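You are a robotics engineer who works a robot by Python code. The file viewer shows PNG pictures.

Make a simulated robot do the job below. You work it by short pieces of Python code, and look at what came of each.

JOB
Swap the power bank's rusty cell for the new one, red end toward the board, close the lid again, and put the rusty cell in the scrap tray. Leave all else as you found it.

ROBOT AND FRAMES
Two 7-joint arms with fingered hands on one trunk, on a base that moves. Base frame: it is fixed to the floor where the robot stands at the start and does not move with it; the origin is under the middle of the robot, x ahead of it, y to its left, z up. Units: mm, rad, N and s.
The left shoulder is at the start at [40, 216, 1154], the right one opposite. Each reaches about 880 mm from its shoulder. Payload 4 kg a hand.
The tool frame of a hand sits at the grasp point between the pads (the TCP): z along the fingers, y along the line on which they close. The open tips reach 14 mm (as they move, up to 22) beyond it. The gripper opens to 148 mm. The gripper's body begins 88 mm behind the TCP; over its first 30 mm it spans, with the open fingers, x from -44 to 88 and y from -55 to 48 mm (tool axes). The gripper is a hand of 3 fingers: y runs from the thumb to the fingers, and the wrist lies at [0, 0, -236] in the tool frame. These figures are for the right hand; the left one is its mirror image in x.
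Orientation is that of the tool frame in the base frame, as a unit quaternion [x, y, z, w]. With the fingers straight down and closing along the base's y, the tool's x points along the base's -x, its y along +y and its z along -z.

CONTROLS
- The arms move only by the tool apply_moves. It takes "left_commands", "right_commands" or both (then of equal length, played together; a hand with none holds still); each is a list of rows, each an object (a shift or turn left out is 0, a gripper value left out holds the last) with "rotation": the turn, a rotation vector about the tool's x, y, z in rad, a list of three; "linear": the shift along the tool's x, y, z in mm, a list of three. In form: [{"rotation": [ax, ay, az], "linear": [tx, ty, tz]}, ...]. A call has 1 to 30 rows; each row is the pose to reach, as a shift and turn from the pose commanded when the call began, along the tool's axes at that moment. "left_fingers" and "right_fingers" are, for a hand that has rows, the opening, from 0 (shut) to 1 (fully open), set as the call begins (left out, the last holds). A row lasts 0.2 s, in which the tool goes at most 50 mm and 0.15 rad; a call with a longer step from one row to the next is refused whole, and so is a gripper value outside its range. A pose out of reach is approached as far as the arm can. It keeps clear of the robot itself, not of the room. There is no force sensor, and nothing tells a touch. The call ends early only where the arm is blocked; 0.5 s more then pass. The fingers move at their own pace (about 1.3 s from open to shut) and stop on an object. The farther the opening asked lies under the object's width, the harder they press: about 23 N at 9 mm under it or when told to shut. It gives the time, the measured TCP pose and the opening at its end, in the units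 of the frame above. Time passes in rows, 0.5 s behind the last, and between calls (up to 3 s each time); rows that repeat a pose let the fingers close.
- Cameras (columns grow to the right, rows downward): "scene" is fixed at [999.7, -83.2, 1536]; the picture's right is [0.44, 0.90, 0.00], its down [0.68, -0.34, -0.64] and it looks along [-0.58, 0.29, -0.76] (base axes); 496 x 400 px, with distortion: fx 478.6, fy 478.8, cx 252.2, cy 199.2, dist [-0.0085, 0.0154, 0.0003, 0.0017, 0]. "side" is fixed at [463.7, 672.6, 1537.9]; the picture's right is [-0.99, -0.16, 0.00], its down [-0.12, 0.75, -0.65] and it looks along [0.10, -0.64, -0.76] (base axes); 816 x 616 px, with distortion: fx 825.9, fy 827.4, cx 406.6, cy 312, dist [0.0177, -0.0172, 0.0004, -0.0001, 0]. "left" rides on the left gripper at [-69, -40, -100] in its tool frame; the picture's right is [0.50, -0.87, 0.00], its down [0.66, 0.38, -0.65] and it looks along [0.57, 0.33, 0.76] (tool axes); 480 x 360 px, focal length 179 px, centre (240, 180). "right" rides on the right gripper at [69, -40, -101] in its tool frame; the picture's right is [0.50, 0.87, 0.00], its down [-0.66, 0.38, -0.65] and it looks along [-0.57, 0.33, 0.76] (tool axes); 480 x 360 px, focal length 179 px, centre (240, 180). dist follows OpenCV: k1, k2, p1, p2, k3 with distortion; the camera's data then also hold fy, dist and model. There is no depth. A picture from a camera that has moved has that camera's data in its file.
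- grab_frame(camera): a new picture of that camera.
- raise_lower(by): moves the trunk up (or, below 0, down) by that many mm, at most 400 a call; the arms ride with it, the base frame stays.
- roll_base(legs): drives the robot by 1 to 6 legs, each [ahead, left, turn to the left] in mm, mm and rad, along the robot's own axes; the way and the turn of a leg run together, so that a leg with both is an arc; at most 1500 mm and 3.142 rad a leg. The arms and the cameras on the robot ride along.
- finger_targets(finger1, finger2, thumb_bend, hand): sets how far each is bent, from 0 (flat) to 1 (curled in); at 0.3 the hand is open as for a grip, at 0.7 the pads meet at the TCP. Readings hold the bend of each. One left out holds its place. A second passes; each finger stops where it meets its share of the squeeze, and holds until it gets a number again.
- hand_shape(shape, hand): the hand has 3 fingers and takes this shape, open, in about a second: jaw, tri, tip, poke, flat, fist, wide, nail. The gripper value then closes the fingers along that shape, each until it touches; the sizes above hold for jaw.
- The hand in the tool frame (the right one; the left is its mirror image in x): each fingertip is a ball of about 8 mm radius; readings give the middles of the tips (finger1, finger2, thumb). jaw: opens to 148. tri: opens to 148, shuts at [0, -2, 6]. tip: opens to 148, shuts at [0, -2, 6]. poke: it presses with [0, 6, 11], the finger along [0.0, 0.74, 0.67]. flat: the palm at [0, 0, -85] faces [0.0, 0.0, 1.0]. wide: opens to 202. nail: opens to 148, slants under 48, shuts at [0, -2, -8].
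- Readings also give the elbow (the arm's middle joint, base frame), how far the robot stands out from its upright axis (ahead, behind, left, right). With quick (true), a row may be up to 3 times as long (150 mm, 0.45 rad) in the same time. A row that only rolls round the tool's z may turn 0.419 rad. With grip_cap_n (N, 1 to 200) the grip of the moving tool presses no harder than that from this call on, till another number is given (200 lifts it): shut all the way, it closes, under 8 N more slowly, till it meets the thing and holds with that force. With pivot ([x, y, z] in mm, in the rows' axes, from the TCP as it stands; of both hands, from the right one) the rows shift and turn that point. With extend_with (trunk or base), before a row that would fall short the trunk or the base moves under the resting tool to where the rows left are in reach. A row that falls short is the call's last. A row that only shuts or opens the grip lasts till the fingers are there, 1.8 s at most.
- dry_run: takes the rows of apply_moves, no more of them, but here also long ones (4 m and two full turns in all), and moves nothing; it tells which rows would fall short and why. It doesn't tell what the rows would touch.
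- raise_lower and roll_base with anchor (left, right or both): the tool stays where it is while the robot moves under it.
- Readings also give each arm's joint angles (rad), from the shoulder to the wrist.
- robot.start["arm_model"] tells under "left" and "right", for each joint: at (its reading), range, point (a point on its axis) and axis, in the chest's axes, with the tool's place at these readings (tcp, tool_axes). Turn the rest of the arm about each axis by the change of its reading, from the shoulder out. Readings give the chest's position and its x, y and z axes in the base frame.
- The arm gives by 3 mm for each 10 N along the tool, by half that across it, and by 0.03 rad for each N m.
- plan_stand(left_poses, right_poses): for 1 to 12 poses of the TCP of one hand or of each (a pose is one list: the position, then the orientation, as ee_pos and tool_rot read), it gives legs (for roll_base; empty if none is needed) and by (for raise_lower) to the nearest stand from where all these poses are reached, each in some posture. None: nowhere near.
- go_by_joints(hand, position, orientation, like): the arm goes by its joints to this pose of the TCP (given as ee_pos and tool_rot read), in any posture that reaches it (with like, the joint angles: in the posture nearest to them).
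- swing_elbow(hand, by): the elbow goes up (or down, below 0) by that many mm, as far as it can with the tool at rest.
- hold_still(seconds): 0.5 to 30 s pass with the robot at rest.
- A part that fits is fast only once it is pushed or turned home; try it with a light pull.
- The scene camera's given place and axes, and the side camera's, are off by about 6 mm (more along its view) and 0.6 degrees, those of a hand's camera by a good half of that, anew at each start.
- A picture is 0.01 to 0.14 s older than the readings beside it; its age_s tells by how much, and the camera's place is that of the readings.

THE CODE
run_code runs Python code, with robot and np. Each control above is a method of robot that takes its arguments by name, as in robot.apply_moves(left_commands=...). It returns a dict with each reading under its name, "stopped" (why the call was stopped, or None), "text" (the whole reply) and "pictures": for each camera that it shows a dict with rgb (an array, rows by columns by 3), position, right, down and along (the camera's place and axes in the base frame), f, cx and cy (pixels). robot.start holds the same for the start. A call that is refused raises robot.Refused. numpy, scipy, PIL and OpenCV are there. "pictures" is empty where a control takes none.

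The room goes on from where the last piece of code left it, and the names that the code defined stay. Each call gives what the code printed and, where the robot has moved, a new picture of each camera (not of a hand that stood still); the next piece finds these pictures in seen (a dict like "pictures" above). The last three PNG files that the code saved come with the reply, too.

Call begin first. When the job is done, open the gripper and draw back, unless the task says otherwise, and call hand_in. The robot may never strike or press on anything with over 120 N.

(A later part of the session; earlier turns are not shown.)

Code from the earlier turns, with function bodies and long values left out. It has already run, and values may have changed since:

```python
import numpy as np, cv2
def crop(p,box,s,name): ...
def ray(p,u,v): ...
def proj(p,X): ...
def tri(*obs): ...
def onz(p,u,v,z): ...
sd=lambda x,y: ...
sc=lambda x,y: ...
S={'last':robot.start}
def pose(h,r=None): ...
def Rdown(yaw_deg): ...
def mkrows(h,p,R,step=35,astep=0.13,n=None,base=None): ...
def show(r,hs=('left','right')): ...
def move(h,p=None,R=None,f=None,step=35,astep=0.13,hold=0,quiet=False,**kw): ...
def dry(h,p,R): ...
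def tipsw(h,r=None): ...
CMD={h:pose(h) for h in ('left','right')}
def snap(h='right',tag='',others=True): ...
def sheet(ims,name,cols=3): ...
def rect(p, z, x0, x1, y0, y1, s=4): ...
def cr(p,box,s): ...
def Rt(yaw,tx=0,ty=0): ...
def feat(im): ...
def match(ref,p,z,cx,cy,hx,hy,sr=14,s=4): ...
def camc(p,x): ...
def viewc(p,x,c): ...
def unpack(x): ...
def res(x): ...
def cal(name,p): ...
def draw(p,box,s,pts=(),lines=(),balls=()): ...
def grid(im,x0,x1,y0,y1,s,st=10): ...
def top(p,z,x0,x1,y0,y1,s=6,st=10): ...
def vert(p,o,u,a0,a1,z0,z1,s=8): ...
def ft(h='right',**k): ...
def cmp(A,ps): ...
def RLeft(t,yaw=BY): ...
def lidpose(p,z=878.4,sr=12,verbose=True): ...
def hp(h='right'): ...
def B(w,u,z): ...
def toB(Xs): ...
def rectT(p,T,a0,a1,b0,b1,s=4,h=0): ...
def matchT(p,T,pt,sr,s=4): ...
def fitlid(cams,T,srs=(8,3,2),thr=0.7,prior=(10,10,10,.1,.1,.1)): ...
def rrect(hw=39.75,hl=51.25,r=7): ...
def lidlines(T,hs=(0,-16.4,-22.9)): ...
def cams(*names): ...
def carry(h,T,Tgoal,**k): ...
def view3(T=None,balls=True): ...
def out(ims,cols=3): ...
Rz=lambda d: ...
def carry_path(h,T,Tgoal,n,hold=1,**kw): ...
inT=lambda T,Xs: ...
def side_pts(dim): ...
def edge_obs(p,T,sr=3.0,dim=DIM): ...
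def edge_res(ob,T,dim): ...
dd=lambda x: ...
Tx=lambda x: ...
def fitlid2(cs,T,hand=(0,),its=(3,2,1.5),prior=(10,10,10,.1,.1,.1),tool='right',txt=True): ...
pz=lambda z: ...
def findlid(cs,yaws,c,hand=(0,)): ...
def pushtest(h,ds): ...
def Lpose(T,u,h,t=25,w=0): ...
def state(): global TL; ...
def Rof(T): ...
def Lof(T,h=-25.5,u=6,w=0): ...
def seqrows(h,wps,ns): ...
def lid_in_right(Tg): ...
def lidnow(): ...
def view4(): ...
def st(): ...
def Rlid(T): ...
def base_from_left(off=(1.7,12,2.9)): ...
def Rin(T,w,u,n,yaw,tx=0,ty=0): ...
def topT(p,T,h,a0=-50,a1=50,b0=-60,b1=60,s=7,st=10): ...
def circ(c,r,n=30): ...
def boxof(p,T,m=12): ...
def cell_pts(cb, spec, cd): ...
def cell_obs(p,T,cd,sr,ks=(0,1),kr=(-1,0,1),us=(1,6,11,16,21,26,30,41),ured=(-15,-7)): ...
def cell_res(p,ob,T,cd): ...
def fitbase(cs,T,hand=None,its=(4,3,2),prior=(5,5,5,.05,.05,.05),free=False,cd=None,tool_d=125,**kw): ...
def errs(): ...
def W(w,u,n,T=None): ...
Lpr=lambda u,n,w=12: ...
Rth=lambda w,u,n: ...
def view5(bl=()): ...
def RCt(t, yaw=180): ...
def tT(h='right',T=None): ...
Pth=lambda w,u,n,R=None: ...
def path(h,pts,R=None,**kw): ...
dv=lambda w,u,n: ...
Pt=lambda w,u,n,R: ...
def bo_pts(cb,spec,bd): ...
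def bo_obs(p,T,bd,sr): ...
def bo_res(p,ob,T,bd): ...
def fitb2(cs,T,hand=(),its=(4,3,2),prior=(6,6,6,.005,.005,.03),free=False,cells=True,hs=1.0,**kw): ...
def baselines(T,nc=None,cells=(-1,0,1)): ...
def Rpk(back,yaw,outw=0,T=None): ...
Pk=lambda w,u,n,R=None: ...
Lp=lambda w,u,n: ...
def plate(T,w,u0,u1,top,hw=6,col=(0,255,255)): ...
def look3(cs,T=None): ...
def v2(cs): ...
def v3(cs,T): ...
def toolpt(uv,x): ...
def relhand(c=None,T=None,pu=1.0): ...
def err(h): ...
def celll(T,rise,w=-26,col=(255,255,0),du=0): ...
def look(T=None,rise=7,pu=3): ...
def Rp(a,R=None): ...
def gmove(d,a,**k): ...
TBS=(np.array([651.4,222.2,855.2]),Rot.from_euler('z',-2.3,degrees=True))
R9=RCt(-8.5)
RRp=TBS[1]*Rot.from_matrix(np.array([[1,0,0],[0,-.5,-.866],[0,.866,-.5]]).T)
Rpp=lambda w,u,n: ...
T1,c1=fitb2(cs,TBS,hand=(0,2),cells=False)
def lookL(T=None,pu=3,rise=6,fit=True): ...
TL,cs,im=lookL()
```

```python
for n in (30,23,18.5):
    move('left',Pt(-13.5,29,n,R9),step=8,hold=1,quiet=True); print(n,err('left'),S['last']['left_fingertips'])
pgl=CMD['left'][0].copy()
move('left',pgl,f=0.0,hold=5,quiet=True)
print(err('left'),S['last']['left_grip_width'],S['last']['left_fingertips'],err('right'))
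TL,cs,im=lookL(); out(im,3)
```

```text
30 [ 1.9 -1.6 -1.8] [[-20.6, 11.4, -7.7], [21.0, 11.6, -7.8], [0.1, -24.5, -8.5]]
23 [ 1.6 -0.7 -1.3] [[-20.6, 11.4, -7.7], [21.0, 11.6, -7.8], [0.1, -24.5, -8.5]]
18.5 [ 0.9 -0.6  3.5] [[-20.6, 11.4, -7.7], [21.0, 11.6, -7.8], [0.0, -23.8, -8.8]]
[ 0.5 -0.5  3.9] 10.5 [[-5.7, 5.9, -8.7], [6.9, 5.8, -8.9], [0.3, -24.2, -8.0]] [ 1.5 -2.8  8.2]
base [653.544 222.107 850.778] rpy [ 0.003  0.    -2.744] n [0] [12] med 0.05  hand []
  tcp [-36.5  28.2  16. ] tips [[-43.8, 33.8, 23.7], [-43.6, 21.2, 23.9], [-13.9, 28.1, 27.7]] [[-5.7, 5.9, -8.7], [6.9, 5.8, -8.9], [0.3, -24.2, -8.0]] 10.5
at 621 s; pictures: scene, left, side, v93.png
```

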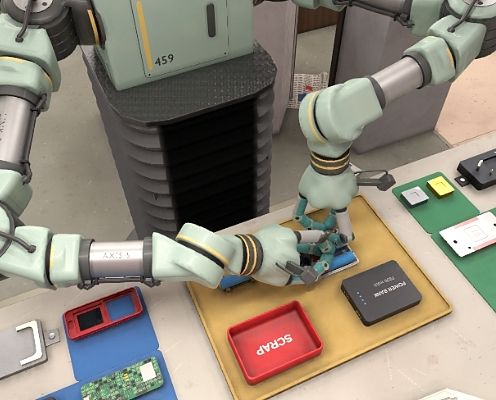

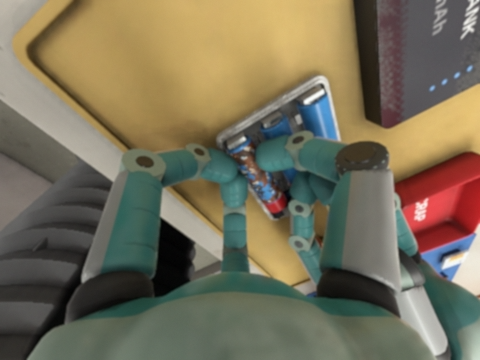

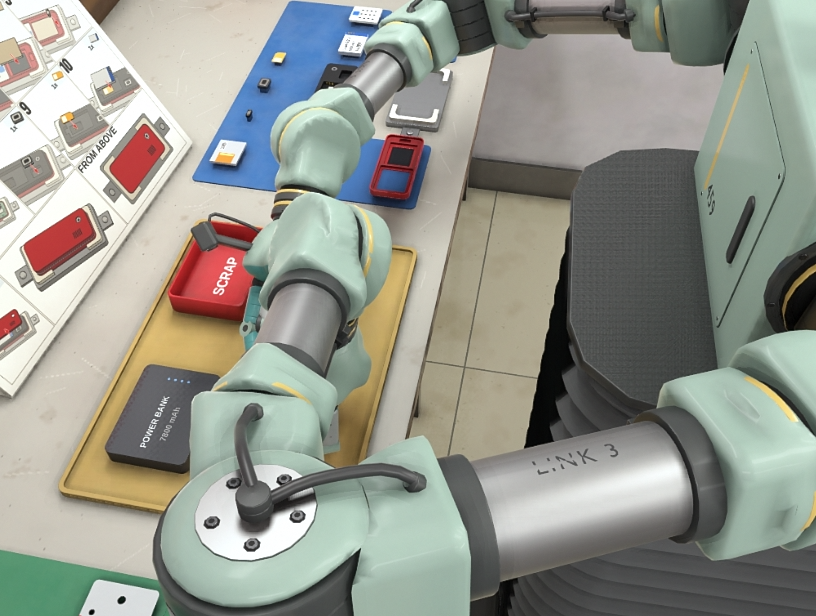

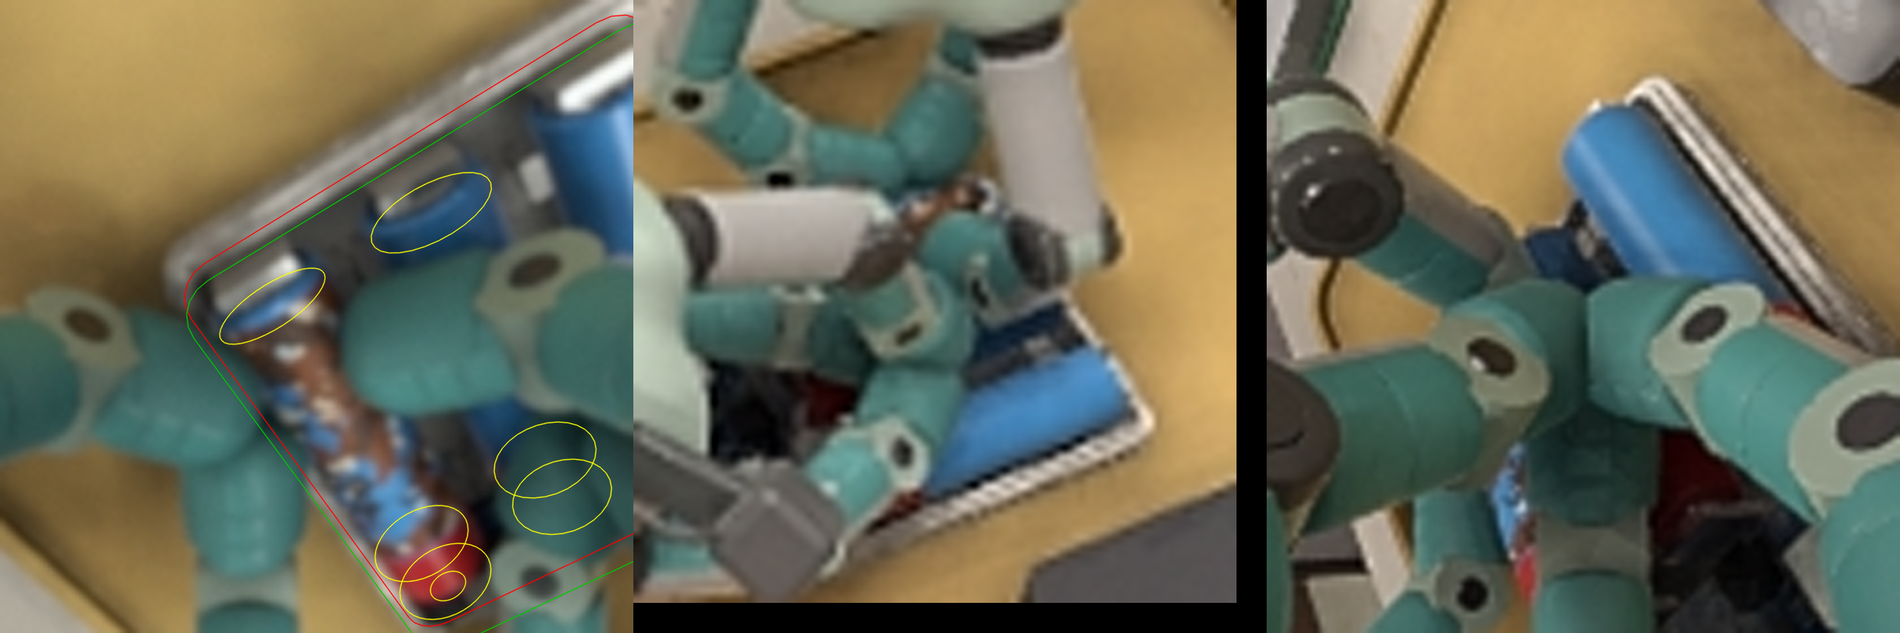

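```python
ims=[]
for d in ((3.5,0,2),(6,0,6),(7,0,10)):
    move('left',pgl+dv(*d),quiet=True); print(d,err('left'),S['last']['left_grip_width'],S['last']['left_fingertips'])
    if d[2]>3:
        TL,cs,im=lookL(fit=False); ims+=im
out(ims,3)
```

```text
(3.5, 0, 2) [-1.9  0.4  0.5] 10.3 [[-5.5, 7.3, -7.9], [6.2, 6.5, -7.6], [0.7, -22.3, -7.6]]
(6, 0, 6) [-3.  -0.1 -1.2] 9.3 [[-5.5, 7.3, -7.9], [4.5, 6.9, -7.9], [0.4, -21.3, -8.1]]
  tcp [-31.6  28.9  12.5] tips [[-39.9, 34.3, 19.3], [-39.6, 24.3, 19.3], [-11.7, 28.4, 23.6]] [[-5.5, 7.3, -7.9], [4.5, 6.9, -7.9], [0.4, -21.3, -8.1]] 9.3
(7, 0, 10) [-2.2  0.8 -2.6] 8.5 [[-5.9, 6.7, -6.7], [4.5, 6.9, -7.9], [0.4, -20.8, -6.7]]
  tcp [-29.8  29.8  15.1] tips [[-37.4, 35.7, 20.8], [-37.8, 25.3, 21.9], [-10.2, 29.3, 24.6]] [[-5.9, 6.7, -6.7], [4.5, 6.9, -7.9], [0.4, -20.8, -6.7]] 8.5
at 623 s; pictures: scene, left, side, v94.png
```

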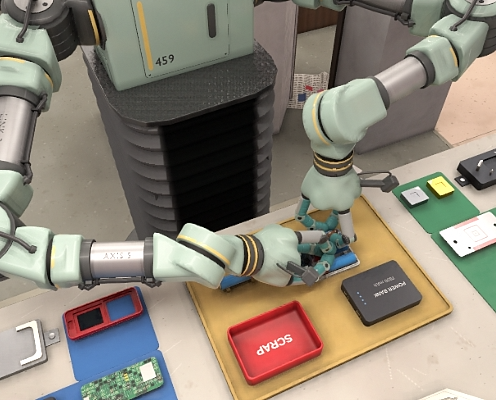

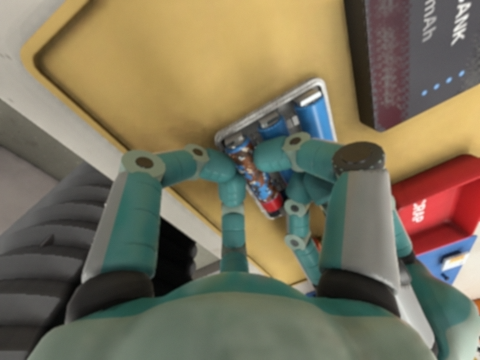

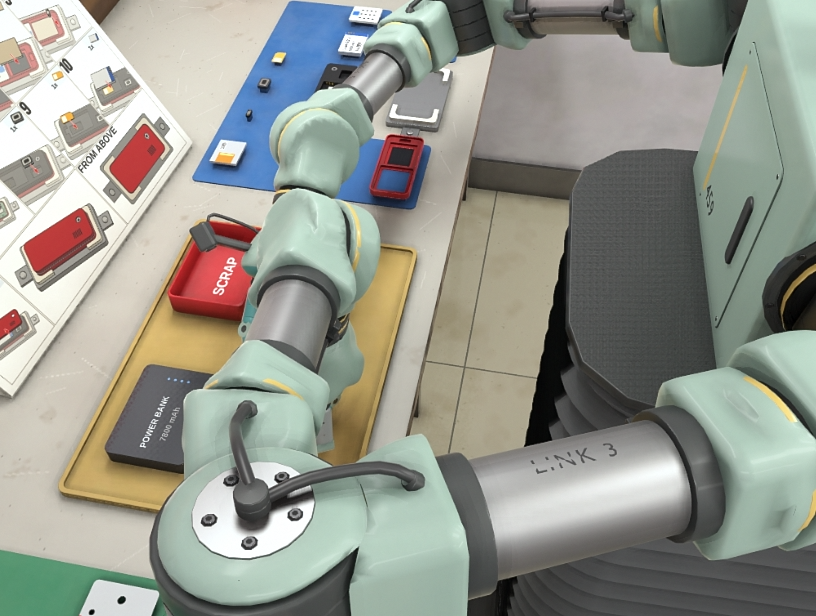

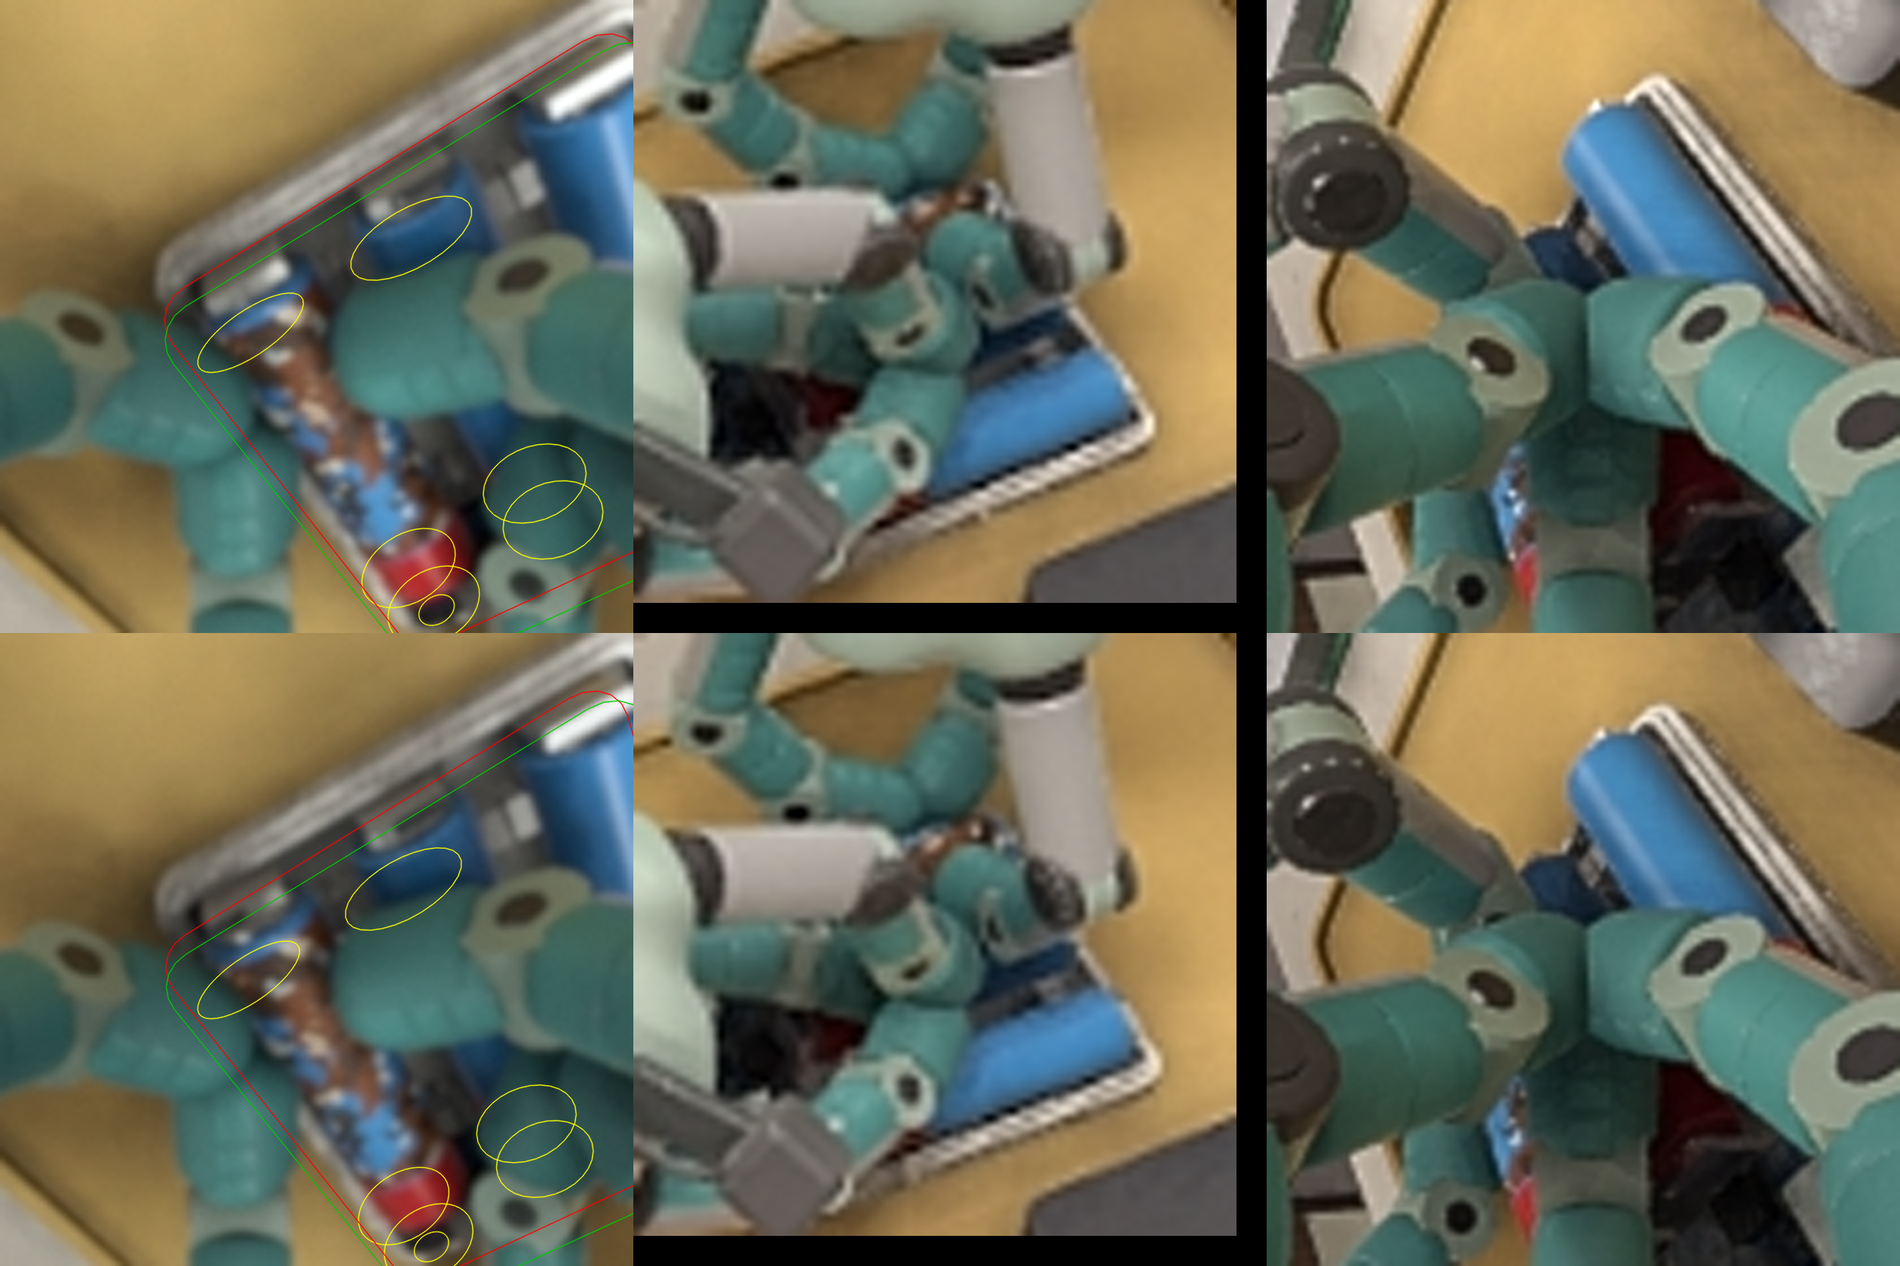

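```python
ims=[]
for d in ((7,0,13),(6,0,16)):
    move('left',pgl+dv(*d),quiet=True); print(d,err('left'),S['last']['left_grip_width'],S['last']['left_fingertips'])
    TL,cs,im=lookL(fit=False); ims+=[cr(cs[0],(180,80,320,220),6)]+im[1:]
    if S['last']['left_grip_width']<7.3: break
out(ims,3)
```

```text
(7, 0, 13) [-1.1  2.1 -2.6] 8.5 [[-5.9, 6.7, -6.7], [4.5, 6.9, -7.9], [0.4, -20.8, -6.7]]
  tcp [-28.8  31.1  18.1] tips [[-36.4, 37.0, 23.8], [-36.8, 26.5, 24.9], [-9.2, 30.5, 27.7]] [[-5.9, 6.7, -6.7], [4.5, 6.9, -7.9], [0.4, -20.8, -6.7]] 8.5
(6, 0, 16) [ 1.2  1.3 -2.1] 8.4 [[-6.5, 6.9, -7.7], [4.5, 6.9, -7.9], [0.4, -20.8, -6.7]]
  tcp [-27.4  30.3  21.6] tips [[-35.4, 36.8, 28.3], [-35.4, 25.8, 28.4], [-7.8, 29.8, 31.2]] [[-6.5, 6.9, -7.7], [4.5, 6.9, -7.9], [0.4, -20.8, -6.7]] 8.4
at 624 s; pictures: scene, left, side, v95.png
```

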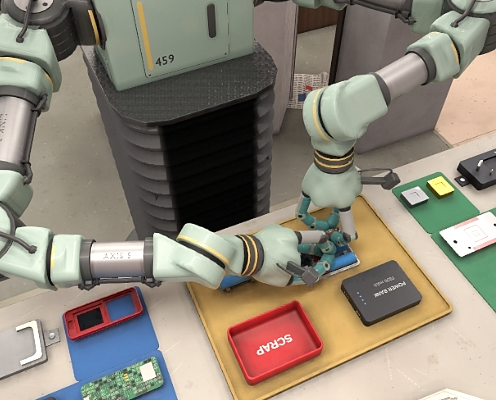

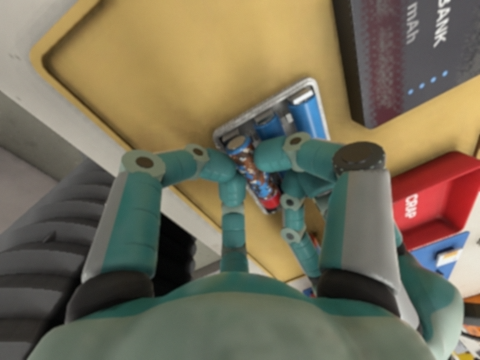

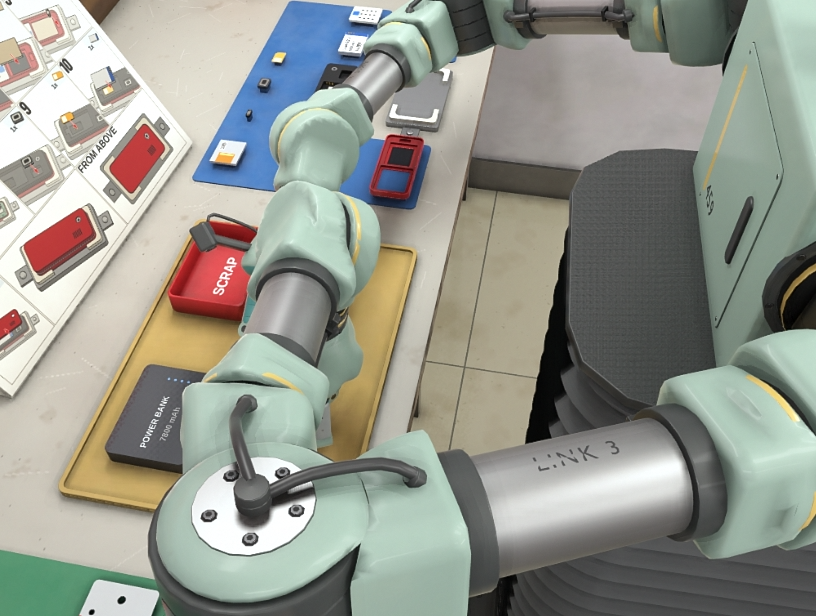

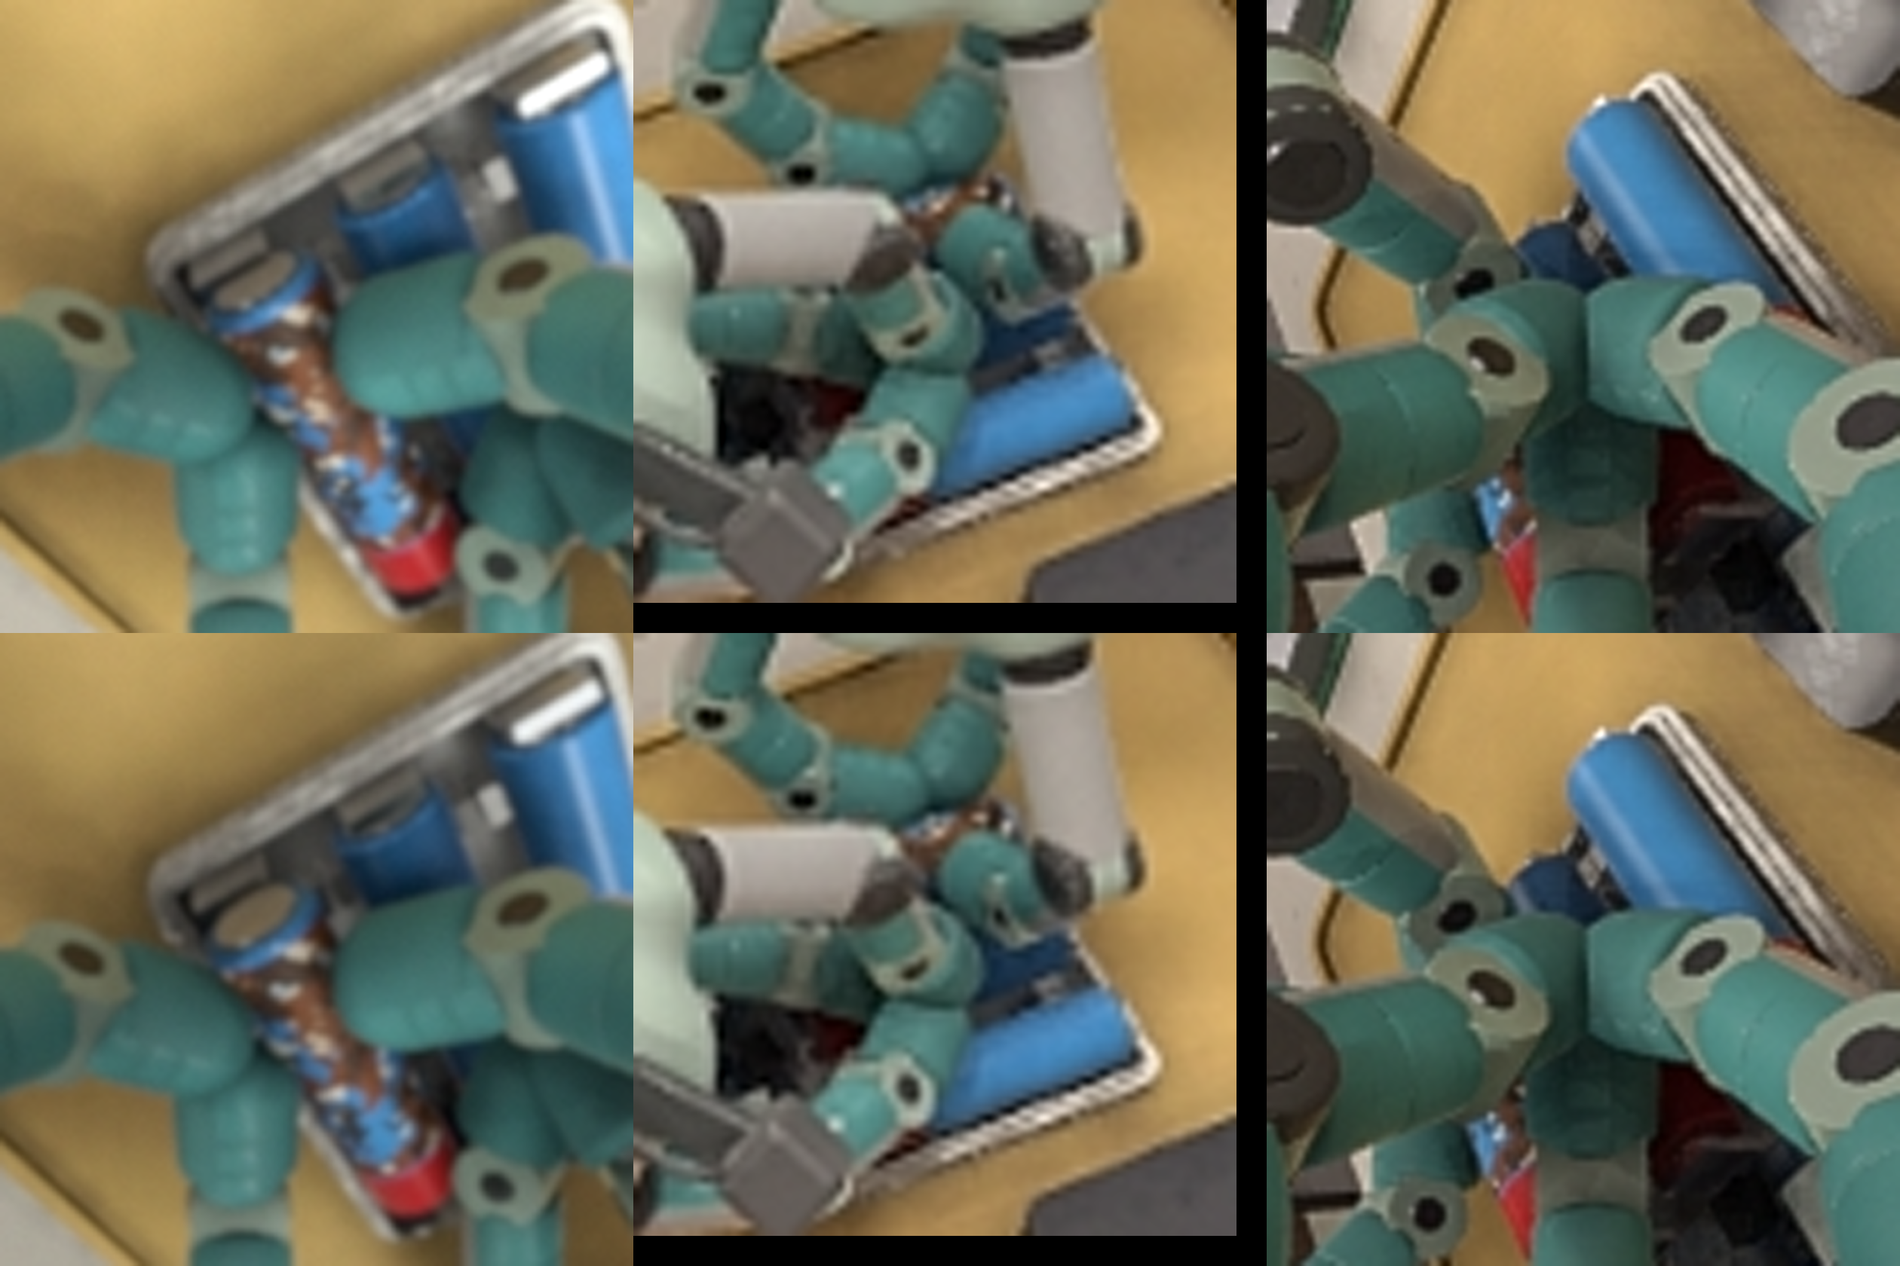

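```python
path('left',[pgl+dv(*d) for d in ((4,0,18),(1,0,20),(-3,1,23),(-6,1,26))])
print(err('left'),S['last']['left_grip_width'],S['last']['left_fingertips'])
TL,cs,im=lookL(fit=False); ims=[cr(cs[0],(180,80,320,220),6)]+im[1:]
r=robot.hold_still(seconds=4); S['last']=r
print(r['left_grip_width'],r['left_fingertips'])
TL,cs,im=lookL(fit=False); ims+=[cr(cs[0],(180,80,320,220),6)]+im[1:]
out(ims,3)
```

```text
left p [613.4 254.5 888.1] err [ 1.393  0.694 -0.758] rerr [ 0.004 -0.     0.001] w 8.1 bend [0.75, 0.74, 0.55]
[ 1.4  0.7 -0.8] 8.1 [[-4.9, 5.3, -8.1], [5.5, 6.4, -8.4], [-0.1, -22.1, -7.1]]
  tcp [-39.3  30.7  32.9] tips [[-45.7, 35.6, 40.1], [-46.8, 25.2, 40.2], [-18.5, 30.8, 43.2]] [[-4.9, 5.3, -8.1], [5.5, 6.4, -8.4], [-0.1, -22.1, -7.1]] 8.1
8.1 [[-4.9, 5.3, -8.1], [5.5, 6.4, -8.4], [-0.1, -22.1, -7.1]]
  tcp [-39.5  30.8  32.9] tips [[-45.9, 35.7, 40.1], [-47.0, 25.3, 40.3], [-18.6, 30.9, 43.2]] [[-4.9, 5.3, -8.1], [5.5, 6.4, -8.4], [-0.1, -22.1, -7.1]] 8.1
at 630 s; pictures: scene, left, side, v96.png
```

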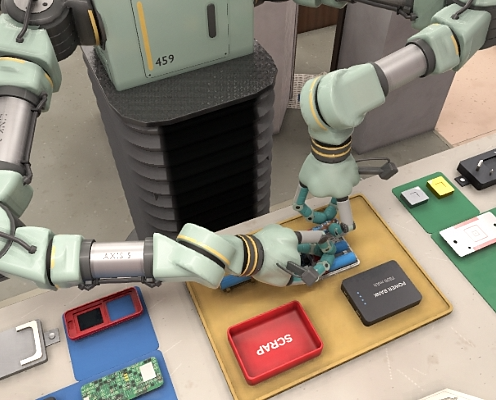

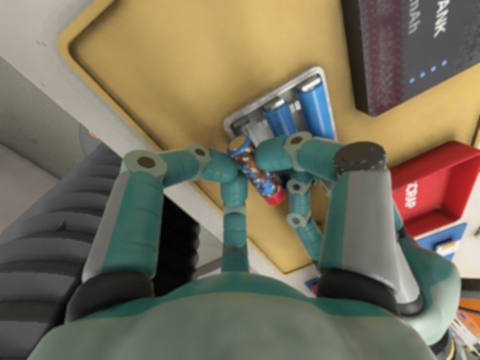

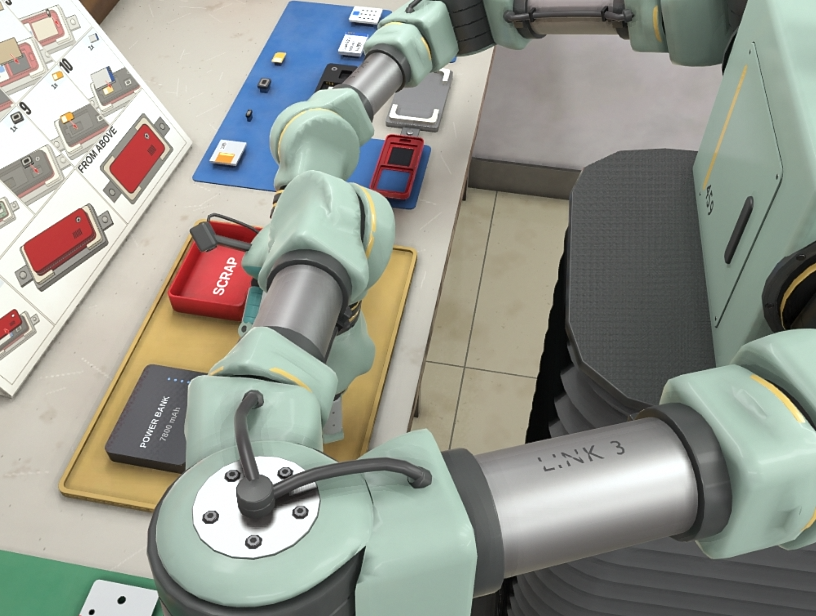

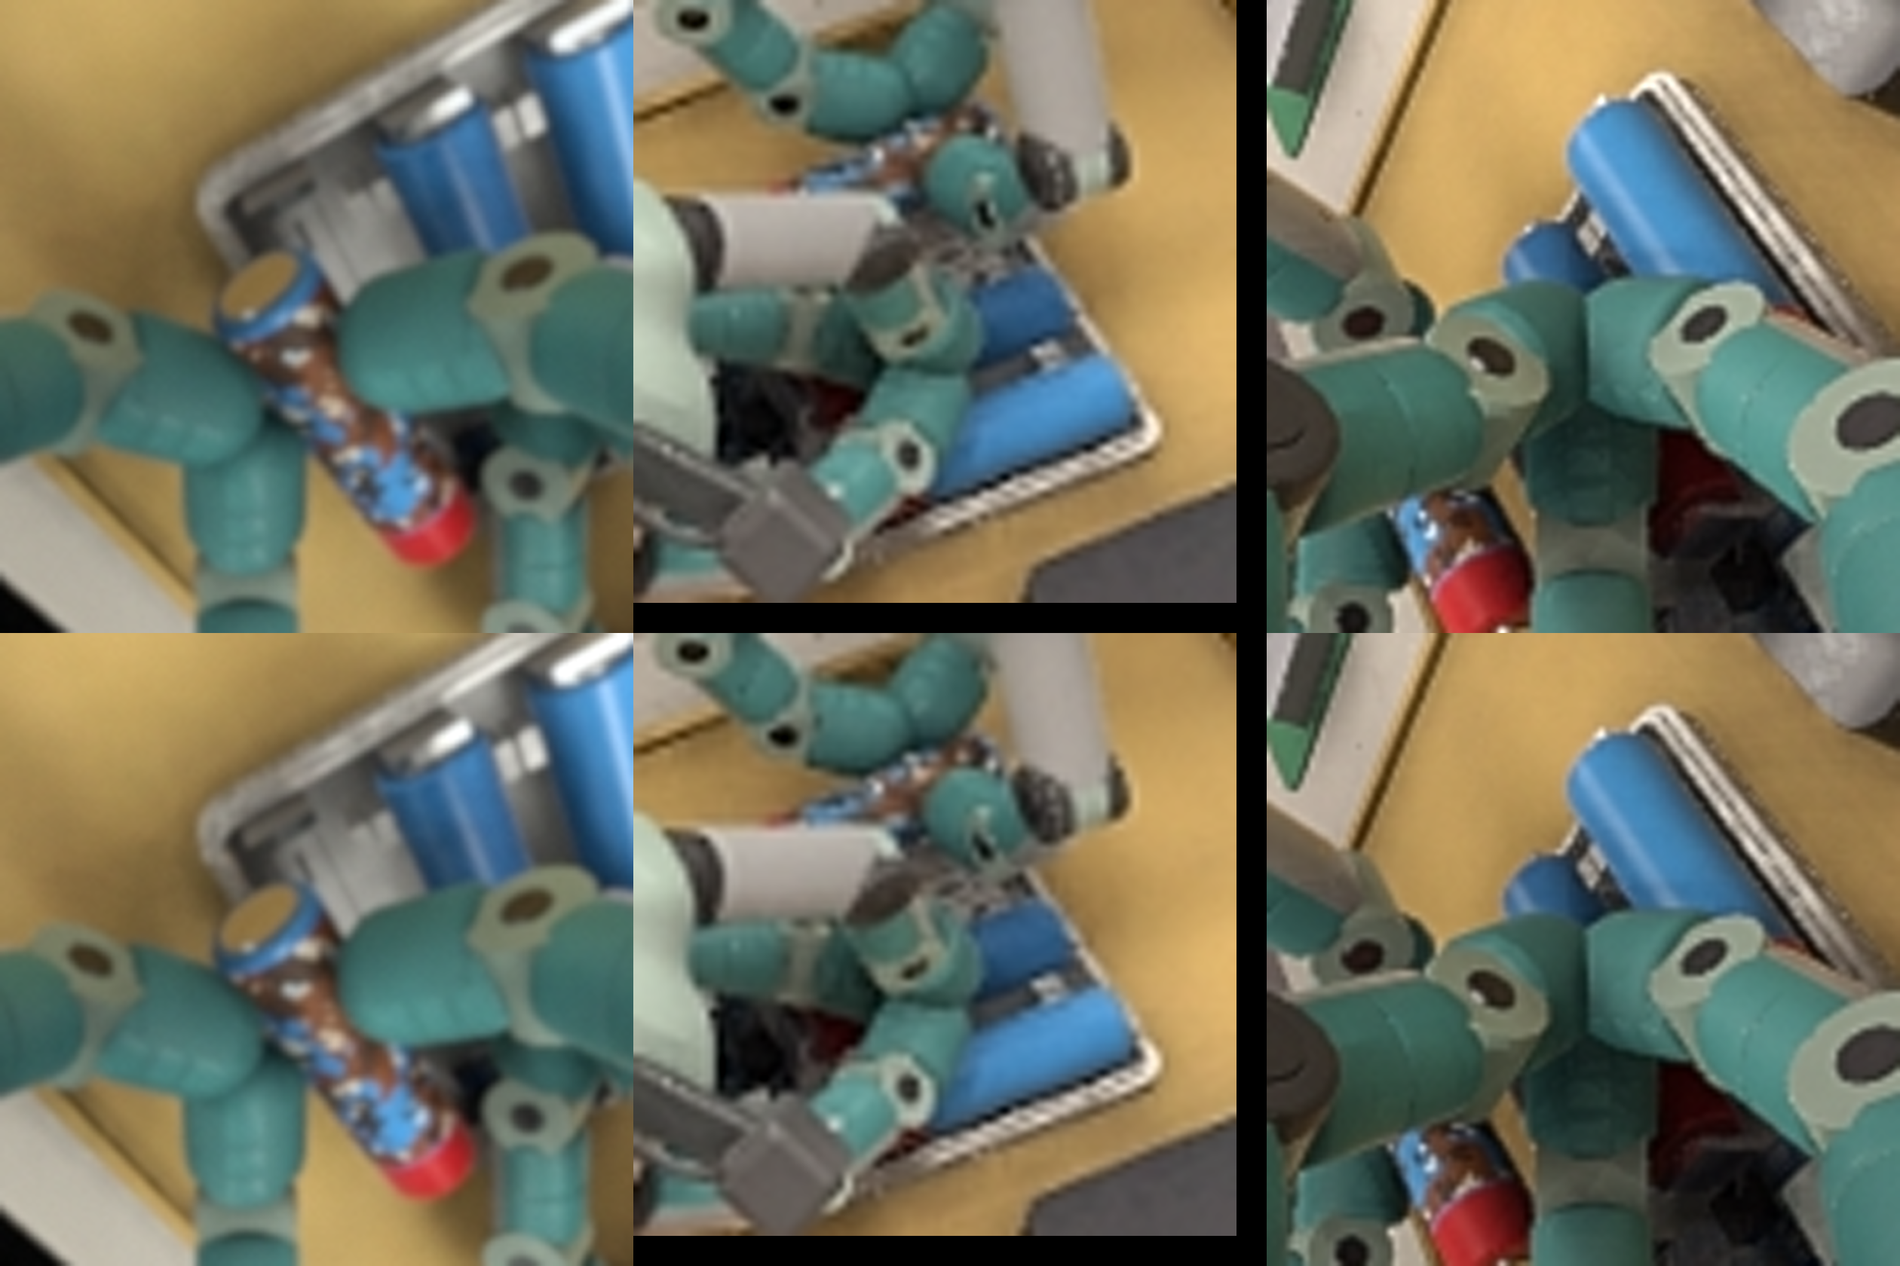

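```python
move('left',pgl+dv(-18,10,28),step=8,quiet=True)
path('right',[Rpp(12,-2,20),Rpp(12,-3.5,24),Rpp(12,-4.5,28),Rpp(12,-6,34),Rpp(13,-12,50),Rpp(14,-25,75),Rpp(14,-50,100)])
move('right',np.array([600,-90,1030.]))
print(S['last']['left_grip_width'],S['last']['left_fingertips'])
dry('left',np.array([748,90,920.]),R9)
dry('left',np.array([748,90,872.]),R9)
cs=cams('left','scene','side')
out([cr(cs[0],(180,80,320,220),6),cr(cs[1],(270,195,370,295),8)],2)
```

```text
right p [665.1 167.6 961.7] err [ 1.554 -0.671  0.785] rerr [ 0.     0.006 -0.002] w 0.1 bend [0.71, 0.71, 0.7]
right p [ 600.7  -91.6 1031.6] err [ 0.7 -1.6  1.6] rerr [ 0.     0.006 -0.002] w 0.1 bend [0.71, 0.71, 0.7]
8.1 [[-4.9, 5.3, -8.1], [5.5, 6.4, -8.4], [-0.1, -22.1, -7.1]]
every row is in reach
left fingertips at the last pose, as now bent (base frame): [[742.0, 95.0, 926.0], [742.0, 84.0, 926.0], [770.0, 89.0, 929.0]]
every row is in reach
left fingertips at the last pose, as now bent (base frame): [[742.0, 95.0, 878.0], [742.0, 84.0, 878.0], [770.0, 89.0, 881.0]]
at 635 s; pictures: scene, right, left, side, v97.png
```

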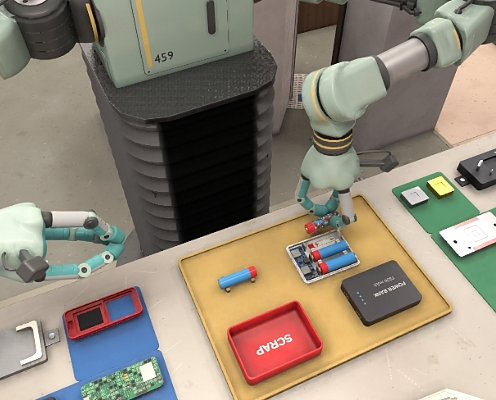

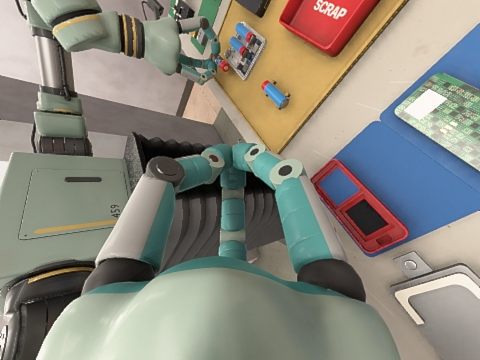

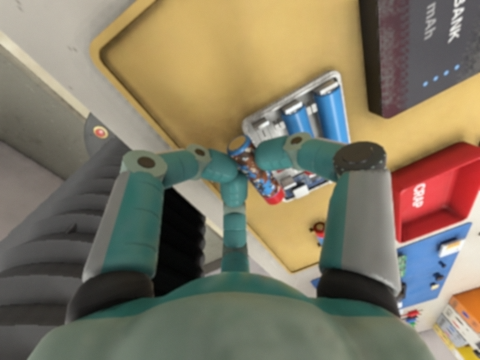

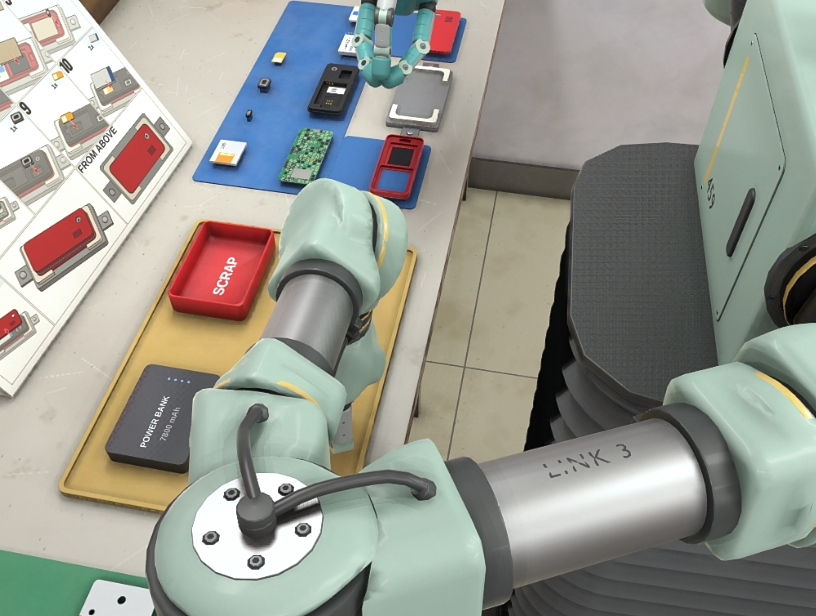

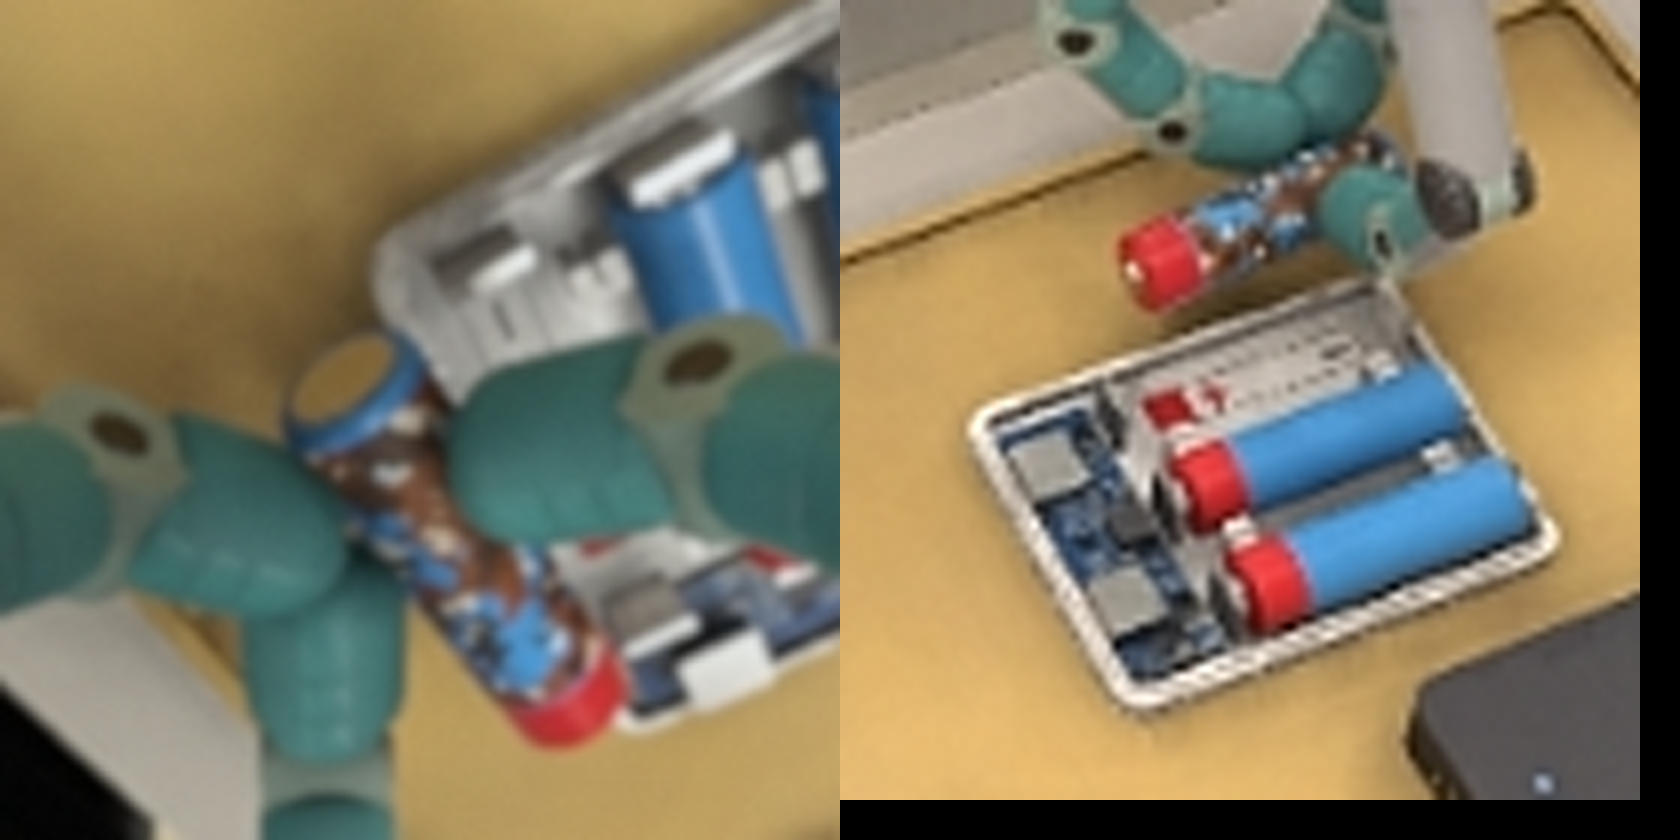

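```python
pl,Rl=pose('left')
def onplane(c,u,v,p0,n):
    o,d=ray(c,u,v); return o+d*np.dot(p0-o,n)/np.dot(d,n)
ex=Rl.apply([1,0,0])
for nm,(u,v),x in (('thumb distal cap',(295.8,139.2),-9.5),('thumb mid cap',(360,155),-11)):
    X=onplane(cs[0],u,v,pl+ex*x,ex); print(nm,Rl.inv().apply(X-pl))
for nm,(u,v),x in (('thumb distal cap s',(337.3,224.9),9.5),):
    X=onplane(cs[1],u,v,pl+ex*x,ex); print(nm,Rl.inv().apply(X-pl))
# tray outline check
trayl=lambda z,x0=717,x1=799,y0=18,y1=134:np.array([[x0,y0,z],[x1,y0,z],[x1,y1,z],[x0,y1,z],[x0,y0,z]],float)
L=[(trayl(885),(0,255,0))]
out([draw(cs[1],(215,290,335,395),7,lines=L),draw(cs[2],(155,205,290,335),6,lines=L)],2)
```

```text
thumb distal cap [ -9.5   -43.068  -5.049]
thumb mid cap [-11.    -62.115 -38.628]
thumb distal cap s [  9.5   -42.798 -16.721]
at 635 s; pictures: v98.png
```

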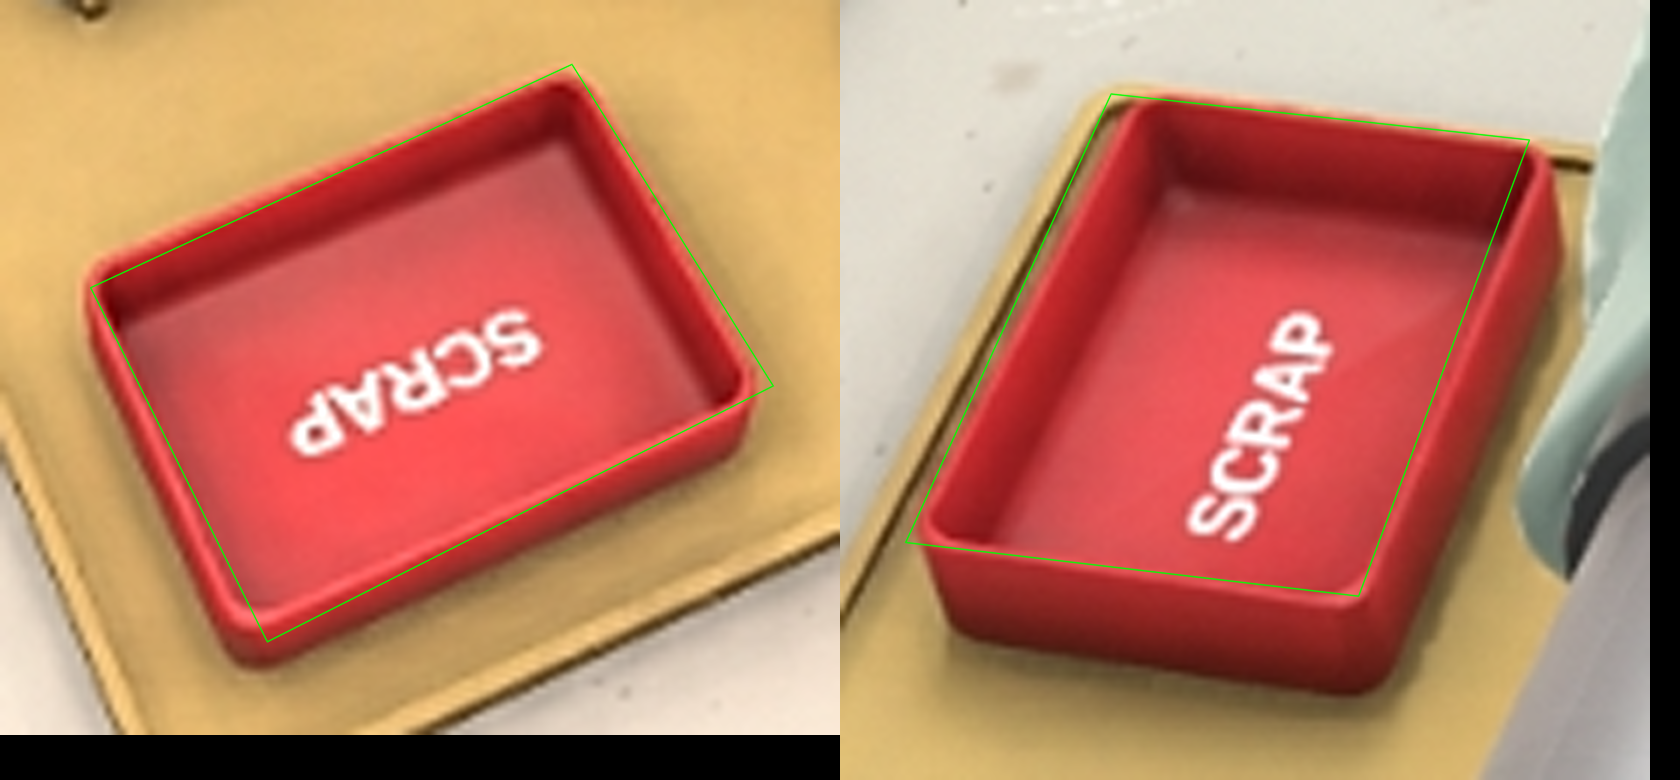

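```python
move('left',CMD['left'][0]*[1,1,0]+[0,0,914],step=10,quiet=True)
move('left',np.array([640,170,916.]),step=18,quiet=True)
Rtray=Rp(12,R9)
move('left',np.array([750,82,916.]),Rtray,step=18,astep=0.04,quiet=True)
move('left',np.array([750,82,896.]),Rtray,step=8,hold=1)
print(S['last']['left_fingertips'])
cs=cams('left','scene','side','right')
out([cr(cs[0],(140,50,380,290),3),cr(cs[1],(215,270,335,395),7),cr(cs[2],(155,195,300,335),5),cr(cs[3],(240,0,420,140),5)],2)
```

```text
left p [751.7  81.8 895.6] err [ 1.7 -0.2 -0.4] rerr [0.004 0.001 0.002] w 7.6 bend [0.75, 0.74, 0.55]
[[-4.9, 5.3, -8.1], [5.1, 6.0, -8.7], [-0.1, -22.1, -7.1]]
at 642 s; pictures: scene, left, side, v99.png
```

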